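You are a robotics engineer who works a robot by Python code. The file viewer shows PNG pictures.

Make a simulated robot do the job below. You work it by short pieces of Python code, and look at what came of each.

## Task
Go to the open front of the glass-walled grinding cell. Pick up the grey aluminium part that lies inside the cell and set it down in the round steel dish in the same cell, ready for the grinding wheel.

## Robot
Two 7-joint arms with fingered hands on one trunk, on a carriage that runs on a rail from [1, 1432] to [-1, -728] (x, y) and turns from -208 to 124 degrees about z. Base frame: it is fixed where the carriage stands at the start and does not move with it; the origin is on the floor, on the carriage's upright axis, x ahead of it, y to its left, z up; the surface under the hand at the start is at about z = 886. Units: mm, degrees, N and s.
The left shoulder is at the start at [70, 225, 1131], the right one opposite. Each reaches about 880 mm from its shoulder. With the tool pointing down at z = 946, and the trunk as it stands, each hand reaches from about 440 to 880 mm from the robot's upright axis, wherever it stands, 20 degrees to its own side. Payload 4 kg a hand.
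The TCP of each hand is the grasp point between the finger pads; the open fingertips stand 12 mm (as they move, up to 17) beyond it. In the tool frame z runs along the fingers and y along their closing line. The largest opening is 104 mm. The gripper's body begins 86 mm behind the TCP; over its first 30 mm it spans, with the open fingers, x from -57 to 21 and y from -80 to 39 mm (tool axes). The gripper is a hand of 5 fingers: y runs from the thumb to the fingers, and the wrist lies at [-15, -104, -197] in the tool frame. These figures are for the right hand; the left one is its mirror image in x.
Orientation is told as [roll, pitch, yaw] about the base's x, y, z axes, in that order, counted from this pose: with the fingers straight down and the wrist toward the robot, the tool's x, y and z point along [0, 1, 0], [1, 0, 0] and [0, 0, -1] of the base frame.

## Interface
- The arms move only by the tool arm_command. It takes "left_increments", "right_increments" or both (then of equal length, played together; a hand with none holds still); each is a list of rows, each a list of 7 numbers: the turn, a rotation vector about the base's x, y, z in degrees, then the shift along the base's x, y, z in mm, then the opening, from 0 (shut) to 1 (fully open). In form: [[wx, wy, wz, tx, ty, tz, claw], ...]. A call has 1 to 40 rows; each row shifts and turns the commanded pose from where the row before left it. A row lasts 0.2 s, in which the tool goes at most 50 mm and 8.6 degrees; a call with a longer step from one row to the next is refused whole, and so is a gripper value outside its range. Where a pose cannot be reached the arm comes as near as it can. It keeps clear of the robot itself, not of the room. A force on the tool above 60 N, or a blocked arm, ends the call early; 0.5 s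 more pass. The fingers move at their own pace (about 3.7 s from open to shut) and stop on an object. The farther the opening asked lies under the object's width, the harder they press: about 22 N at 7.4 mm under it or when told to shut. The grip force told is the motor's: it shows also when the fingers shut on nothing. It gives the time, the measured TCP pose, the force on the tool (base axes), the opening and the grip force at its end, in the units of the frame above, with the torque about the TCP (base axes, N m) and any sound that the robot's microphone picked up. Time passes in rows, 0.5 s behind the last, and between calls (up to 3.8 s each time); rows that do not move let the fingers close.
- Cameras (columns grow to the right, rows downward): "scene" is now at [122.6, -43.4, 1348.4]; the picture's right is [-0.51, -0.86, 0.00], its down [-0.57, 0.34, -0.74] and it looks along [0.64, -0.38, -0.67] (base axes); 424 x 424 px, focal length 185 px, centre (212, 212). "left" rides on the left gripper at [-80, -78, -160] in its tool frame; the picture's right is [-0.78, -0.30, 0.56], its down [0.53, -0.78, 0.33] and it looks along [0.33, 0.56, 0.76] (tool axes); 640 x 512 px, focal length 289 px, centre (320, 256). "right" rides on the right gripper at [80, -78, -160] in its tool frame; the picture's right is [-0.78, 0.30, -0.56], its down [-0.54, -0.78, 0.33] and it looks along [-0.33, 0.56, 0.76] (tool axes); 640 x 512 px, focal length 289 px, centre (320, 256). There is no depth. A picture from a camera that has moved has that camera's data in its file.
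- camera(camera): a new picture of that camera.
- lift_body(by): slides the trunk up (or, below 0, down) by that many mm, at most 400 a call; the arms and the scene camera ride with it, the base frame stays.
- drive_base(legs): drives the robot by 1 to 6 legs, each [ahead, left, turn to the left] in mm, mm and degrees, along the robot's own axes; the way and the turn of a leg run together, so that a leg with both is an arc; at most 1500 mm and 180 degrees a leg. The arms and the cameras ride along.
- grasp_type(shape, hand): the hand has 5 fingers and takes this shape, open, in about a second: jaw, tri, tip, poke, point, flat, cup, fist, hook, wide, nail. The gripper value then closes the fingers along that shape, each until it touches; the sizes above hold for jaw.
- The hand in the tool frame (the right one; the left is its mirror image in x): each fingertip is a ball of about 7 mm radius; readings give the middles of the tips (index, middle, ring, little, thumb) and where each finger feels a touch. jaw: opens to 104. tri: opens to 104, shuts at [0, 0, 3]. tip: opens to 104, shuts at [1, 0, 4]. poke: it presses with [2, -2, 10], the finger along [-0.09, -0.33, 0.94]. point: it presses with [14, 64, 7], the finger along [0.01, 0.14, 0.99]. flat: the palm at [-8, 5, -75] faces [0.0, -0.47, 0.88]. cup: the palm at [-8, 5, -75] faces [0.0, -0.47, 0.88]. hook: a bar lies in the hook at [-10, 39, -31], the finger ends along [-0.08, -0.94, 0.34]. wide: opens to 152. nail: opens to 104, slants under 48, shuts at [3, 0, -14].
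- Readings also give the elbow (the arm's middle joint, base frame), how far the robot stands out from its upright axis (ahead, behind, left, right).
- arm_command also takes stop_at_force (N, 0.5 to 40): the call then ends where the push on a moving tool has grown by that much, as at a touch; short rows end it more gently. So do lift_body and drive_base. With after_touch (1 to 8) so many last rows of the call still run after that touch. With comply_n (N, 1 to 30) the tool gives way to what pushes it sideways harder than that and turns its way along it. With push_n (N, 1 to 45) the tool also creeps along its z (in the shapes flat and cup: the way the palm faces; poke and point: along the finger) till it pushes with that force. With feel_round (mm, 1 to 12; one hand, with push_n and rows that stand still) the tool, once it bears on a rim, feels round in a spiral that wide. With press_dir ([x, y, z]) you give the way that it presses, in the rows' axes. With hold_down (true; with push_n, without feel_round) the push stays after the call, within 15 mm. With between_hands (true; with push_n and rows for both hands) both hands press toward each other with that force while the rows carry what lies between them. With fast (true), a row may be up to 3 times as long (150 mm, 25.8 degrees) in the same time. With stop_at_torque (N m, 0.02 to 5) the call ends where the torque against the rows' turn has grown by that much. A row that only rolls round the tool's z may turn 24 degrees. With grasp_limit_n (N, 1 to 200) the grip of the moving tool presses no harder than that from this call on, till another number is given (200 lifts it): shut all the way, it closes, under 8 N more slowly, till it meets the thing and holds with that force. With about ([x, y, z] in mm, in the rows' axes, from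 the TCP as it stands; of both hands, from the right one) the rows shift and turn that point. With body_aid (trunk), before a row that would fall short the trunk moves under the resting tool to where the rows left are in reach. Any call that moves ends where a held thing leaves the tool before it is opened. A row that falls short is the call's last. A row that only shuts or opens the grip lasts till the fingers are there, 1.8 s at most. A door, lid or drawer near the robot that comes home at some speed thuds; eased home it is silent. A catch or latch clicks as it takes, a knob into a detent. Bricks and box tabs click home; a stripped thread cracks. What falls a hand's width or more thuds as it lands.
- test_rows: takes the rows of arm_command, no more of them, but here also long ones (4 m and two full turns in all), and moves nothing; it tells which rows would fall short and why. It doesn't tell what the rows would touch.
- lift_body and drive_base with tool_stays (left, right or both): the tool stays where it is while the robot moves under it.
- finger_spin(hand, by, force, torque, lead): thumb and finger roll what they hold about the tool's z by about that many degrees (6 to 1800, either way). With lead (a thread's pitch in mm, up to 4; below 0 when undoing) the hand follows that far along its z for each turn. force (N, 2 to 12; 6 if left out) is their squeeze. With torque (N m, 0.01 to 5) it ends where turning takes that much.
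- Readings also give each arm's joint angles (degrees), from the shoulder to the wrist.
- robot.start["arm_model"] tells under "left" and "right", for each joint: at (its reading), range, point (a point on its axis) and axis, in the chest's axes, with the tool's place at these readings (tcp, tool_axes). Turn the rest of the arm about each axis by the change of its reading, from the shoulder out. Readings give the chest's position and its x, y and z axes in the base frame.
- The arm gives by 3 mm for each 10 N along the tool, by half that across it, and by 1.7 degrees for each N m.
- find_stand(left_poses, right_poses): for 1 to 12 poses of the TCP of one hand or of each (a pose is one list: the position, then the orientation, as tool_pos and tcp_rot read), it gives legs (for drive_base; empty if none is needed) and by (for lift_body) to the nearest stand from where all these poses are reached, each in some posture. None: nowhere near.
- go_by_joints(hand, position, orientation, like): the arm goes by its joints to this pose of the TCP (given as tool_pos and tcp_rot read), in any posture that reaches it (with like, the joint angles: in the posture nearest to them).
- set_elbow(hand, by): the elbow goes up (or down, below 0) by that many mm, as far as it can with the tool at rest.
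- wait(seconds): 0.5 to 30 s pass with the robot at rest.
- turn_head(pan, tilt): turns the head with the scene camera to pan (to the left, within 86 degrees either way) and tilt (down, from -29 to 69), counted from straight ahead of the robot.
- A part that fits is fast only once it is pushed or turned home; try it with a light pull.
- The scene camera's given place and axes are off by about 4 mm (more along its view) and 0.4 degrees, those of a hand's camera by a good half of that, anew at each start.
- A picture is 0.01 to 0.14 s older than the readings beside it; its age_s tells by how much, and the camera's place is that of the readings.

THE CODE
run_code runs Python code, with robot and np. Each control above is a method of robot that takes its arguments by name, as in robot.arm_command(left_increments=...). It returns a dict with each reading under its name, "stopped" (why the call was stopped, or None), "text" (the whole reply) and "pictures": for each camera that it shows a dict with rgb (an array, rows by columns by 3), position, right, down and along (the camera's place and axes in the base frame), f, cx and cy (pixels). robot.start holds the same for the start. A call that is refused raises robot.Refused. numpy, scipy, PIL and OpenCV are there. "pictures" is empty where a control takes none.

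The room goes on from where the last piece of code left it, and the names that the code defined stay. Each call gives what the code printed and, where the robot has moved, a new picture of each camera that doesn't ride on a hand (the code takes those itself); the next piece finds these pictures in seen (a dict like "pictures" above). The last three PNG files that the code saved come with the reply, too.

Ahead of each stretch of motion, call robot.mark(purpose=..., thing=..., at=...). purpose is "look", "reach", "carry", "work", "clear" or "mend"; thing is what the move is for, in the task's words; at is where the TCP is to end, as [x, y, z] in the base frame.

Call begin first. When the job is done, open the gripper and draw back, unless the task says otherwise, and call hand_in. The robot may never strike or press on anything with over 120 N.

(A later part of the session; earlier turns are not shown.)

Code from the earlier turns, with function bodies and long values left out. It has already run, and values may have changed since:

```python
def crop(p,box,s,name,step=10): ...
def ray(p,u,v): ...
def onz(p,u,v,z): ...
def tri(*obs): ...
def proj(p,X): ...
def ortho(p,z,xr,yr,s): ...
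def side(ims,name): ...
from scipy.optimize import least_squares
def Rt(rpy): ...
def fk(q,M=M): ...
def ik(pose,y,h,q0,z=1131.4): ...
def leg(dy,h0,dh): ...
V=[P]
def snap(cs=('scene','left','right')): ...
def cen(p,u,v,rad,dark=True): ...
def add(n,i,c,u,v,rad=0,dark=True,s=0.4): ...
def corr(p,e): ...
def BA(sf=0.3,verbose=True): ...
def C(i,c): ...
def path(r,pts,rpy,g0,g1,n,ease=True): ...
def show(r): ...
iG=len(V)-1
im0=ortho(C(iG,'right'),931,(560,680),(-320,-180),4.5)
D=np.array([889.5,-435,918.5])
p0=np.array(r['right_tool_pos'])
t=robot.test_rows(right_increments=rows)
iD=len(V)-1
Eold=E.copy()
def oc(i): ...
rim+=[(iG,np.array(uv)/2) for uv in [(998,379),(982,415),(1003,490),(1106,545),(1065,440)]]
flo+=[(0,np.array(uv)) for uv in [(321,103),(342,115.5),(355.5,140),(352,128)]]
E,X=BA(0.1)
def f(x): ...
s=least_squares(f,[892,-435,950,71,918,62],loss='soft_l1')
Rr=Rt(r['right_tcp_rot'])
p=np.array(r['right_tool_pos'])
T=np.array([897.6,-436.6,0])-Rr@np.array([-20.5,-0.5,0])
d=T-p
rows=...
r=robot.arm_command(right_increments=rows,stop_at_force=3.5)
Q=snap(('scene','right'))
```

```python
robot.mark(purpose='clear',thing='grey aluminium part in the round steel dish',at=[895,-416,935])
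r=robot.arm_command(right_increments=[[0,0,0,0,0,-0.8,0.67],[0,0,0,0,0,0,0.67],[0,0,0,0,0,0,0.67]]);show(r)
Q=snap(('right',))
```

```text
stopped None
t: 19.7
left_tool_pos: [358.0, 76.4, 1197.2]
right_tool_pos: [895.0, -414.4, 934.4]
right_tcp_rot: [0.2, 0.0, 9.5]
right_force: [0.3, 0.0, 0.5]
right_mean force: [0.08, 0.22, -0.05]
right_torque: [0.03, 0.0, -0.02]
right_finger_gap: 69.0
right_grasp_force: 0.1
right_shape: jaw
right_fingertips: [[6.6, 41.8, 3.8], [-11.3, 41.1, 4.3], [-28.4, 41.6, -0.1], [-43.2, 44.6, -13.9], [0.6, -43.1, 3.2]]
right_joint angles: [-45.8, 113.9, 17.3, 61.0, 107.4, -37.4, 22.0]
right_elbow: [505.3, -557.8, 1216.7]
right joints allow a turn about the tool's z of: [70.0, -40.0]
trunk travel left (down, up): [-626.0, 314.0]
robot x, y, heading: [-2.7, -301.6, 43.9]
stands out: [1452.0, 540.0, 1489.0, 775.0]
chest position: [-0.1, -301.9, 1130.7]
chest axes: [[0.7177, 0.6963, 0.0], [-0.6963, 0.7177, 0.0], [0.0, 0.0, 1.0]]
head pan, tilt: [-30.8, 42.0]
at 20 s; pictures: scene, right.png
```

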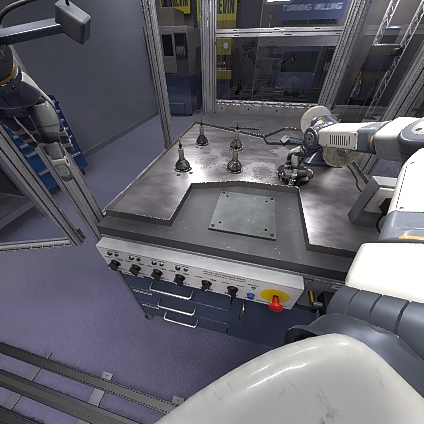

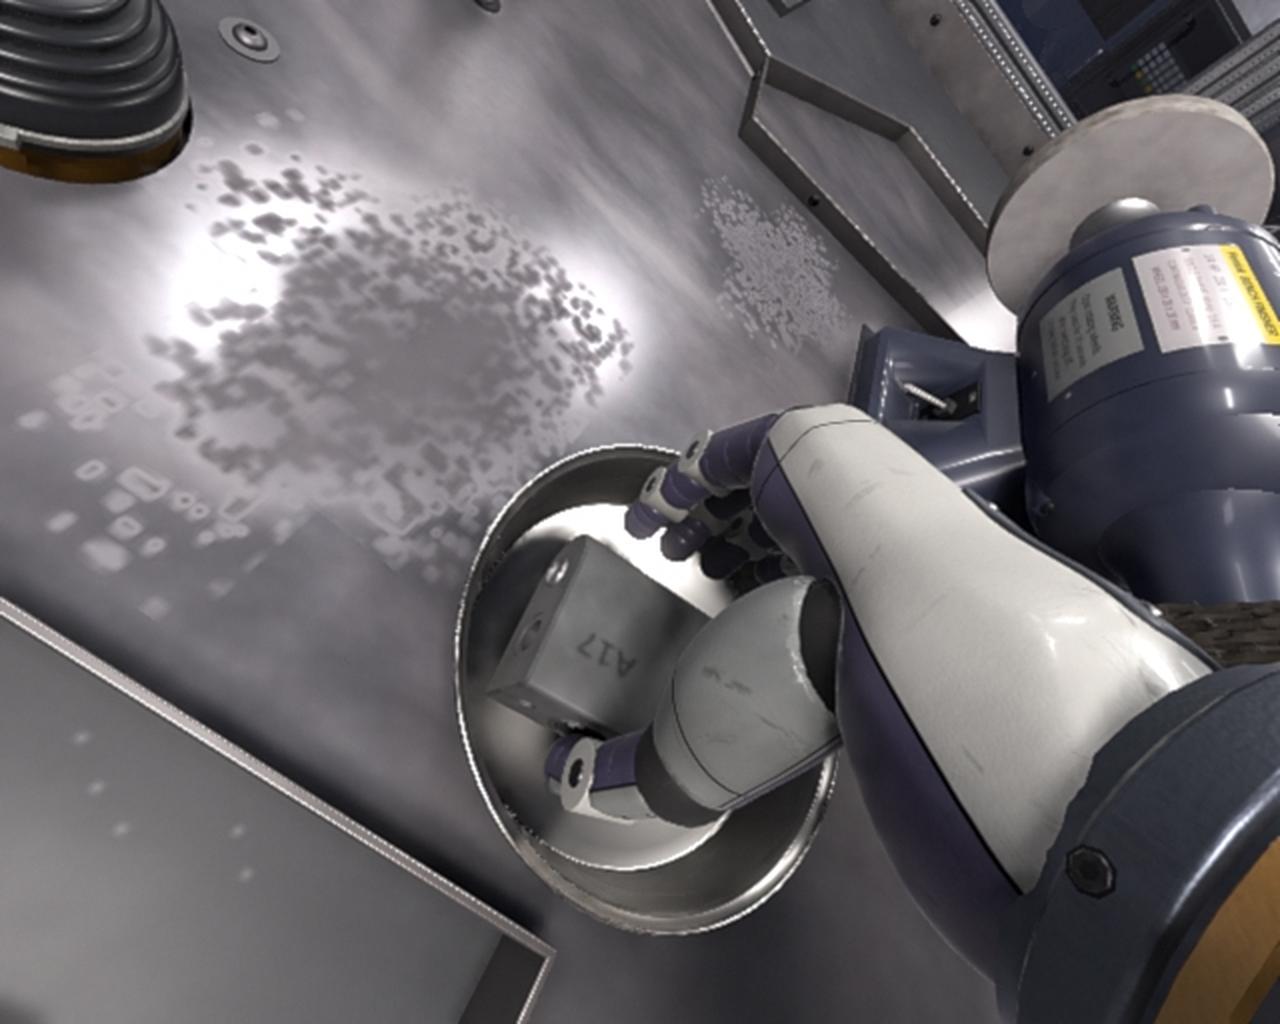

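```python
p0=np.array(r['right_tool_pos']);T=np.array([640,-270,1090.])
rows=path(r,[p0+[0,0,70],p0+[0,0,130],p0+[-40,20,160],T],[0,0,20],.67,.67,14)
zz=p0[2]+np.cumsum(np.array(rows)[:,5])
for row,z in zip(rows,zz):
    if z>1000: row[6]=1.0
print(np.round(p0+np.cumsum(np.array(rows)[:,3:6],0)))
print(ik([*T,0,0,20],-302,44,np.array(r['right_joint angles'])))
t=robot.test_rows(right_increments=rows);print(t['text'])
if 'every row is in reach' in t['text']:
    robot.mark(purpose='clear',thing='grey aluminium part in the round steel dish',at=T.tolist())
    r=robot.arm_command(right_increments=rows);show(r)
    Q=snap(('scene','right'));side([crop(V[3]['scene'],(265,140,335,200),10,'b.png'),crop(Q['scene'],(265,140,335,200),10,'b.png')],'b.png')
```

```text
[[ 895. -414.  943.]
 [ 895. -414.  956.]
 [ 895. -414.  972.]
 [ 893. -413.  992.]
 [ 890. -412. 1012.]
 [ 882. -408. 1032.]
 [ 869. -400. 1050.]
 [ 848. -389. 1065.]
 [ 819. -373. 1077.]
 [ 783. -352. 1084.]
 [ 742. -329. 1088.]
 [ 701. -305. 1090.]
 [ 665. -284. 1090.]
 [ 640. -270. 1090.]]
(array([ 2.39895988e+00,  1.30393510e+02, -2.01552082e-02,  1.15491990e+02,
        9.65439457e+01, -5.20753738e+01,  5.82415992e+01]), np.float64(0.035778299180521764), array([ 394.29498775, -594.09111135, 1352.32841466]), np.float64(386.4666259432113))
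every row is in reach
right fingertips at the last pose, as now bent (base frame): [[675.0, -251.0, 1086.0], [682.0, -267.0, 1086.0], [688.0, -283.0, 1090.0], [695.0, -296.0, 1103.0], [598.0, -285.0, 1088.0]]
stopped None
t: 23.0
left_tool_pos: [358.0, 76.5, 1197.2]
right_tool_pos: [641.3, -270.4, 1090.9]
right_tcp_rot: [0.0, -0.2, 19.8]
right_force: [-0.4, -0.2, 0.2]
right_torque: [0.01, 0.0, 0.02]
right_finger_gap: 97.8
right_grasp_force: 0.1
right_shape: jaw
right_fingertips: [[5.5, 56.3, 3.6], [-11.2, 59.1, 4.2], [-28.0, 60.0, 0.5], [-42.9, 56.8, -19.5], [0.1, -59.3, 2.0]]
right_joint angles: [1.6, 119.7, 8.0, 115.4, 89.6, -63.5, 58.9]
right_elbow: [423.4, -615.0, 1304.9]
right joints allow a turn about the tool's z of: [140.0, -190.0]
trunk travel left (down, up): [-626.0, 314.0]
robot x, y, heading: [-2.7, -301.6, 43.9]
stands out: [1452.0, 540.0, 1489.0, 598.0]
chest position: [-0.1, -301.8, 1130.9]
chest axes: [[0.7177, 0.6963, 0.0], [-0.6963, 0.7177, -0.0001], [-0.0001, 0.0001, 1.0]]
head pan, tilt: [-30.8, 42.0]
at 24 s; pictures: scene, scene.png, right.png, b.png
```

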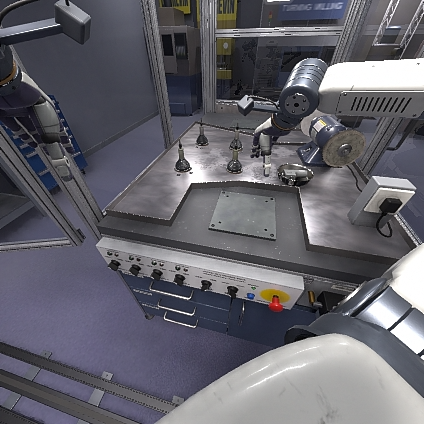

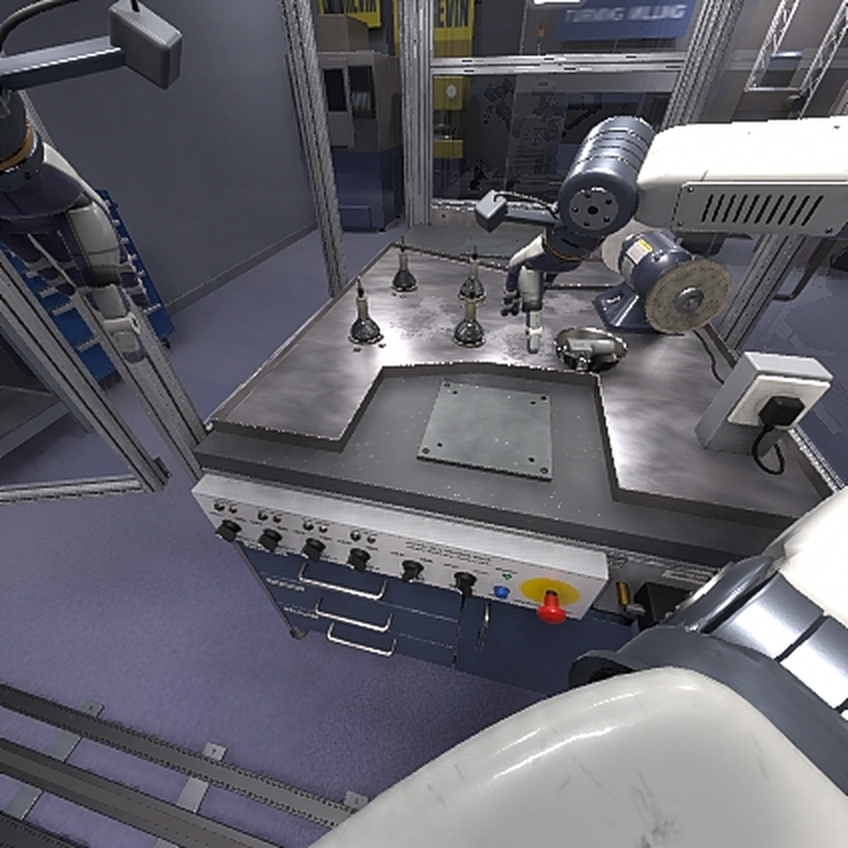

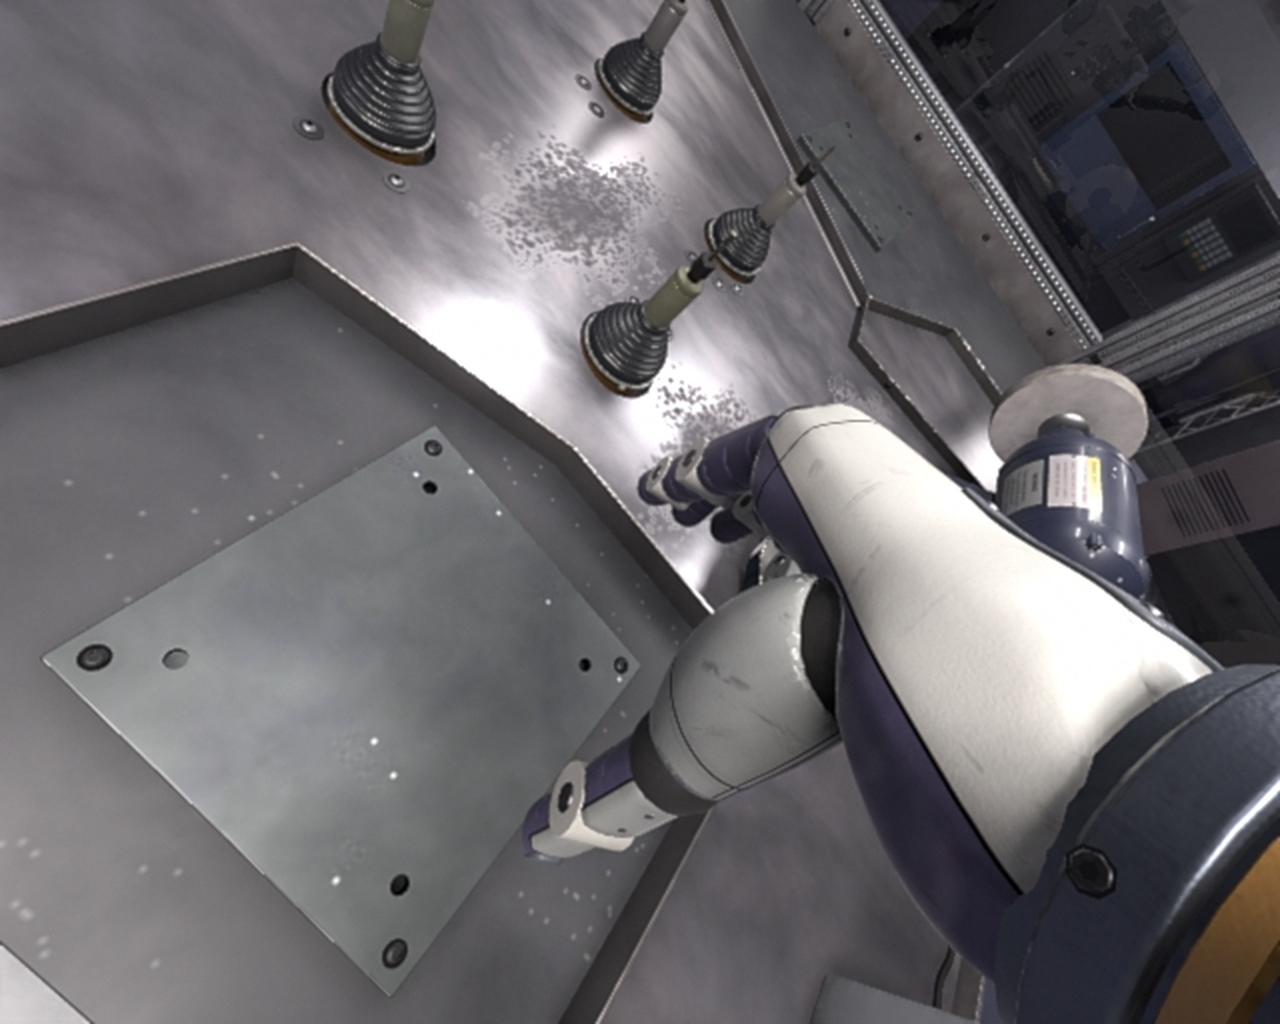

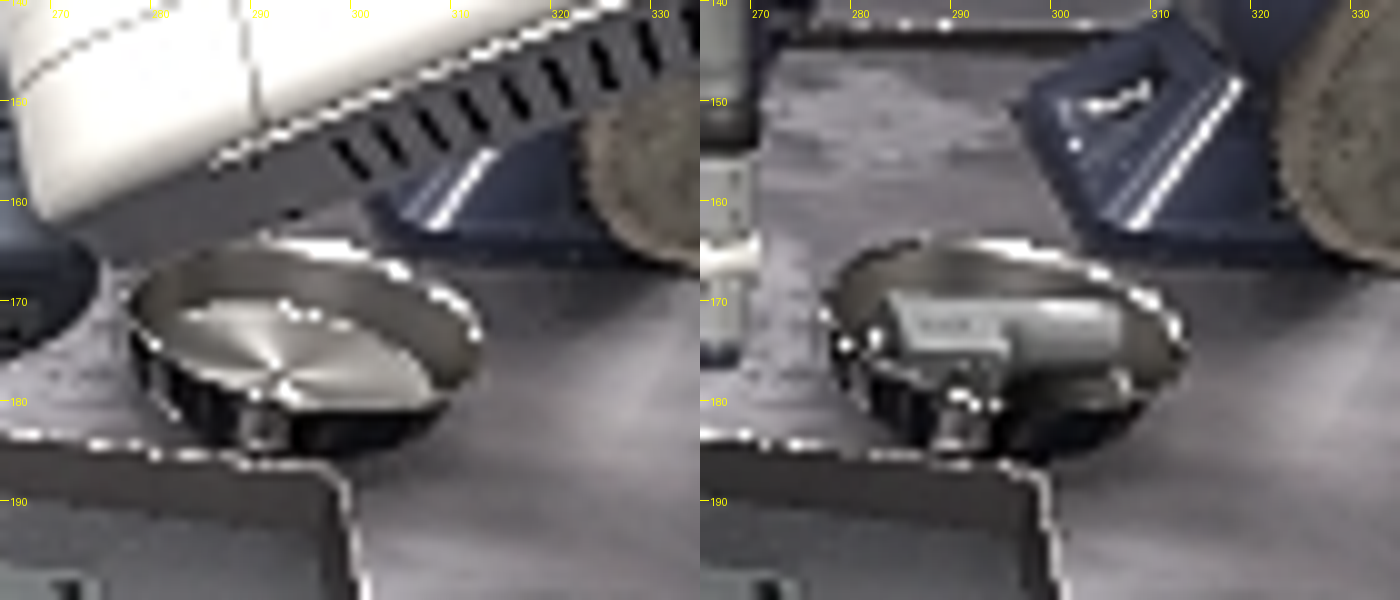

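Request:
hand_in()

```text
Handed in.
```

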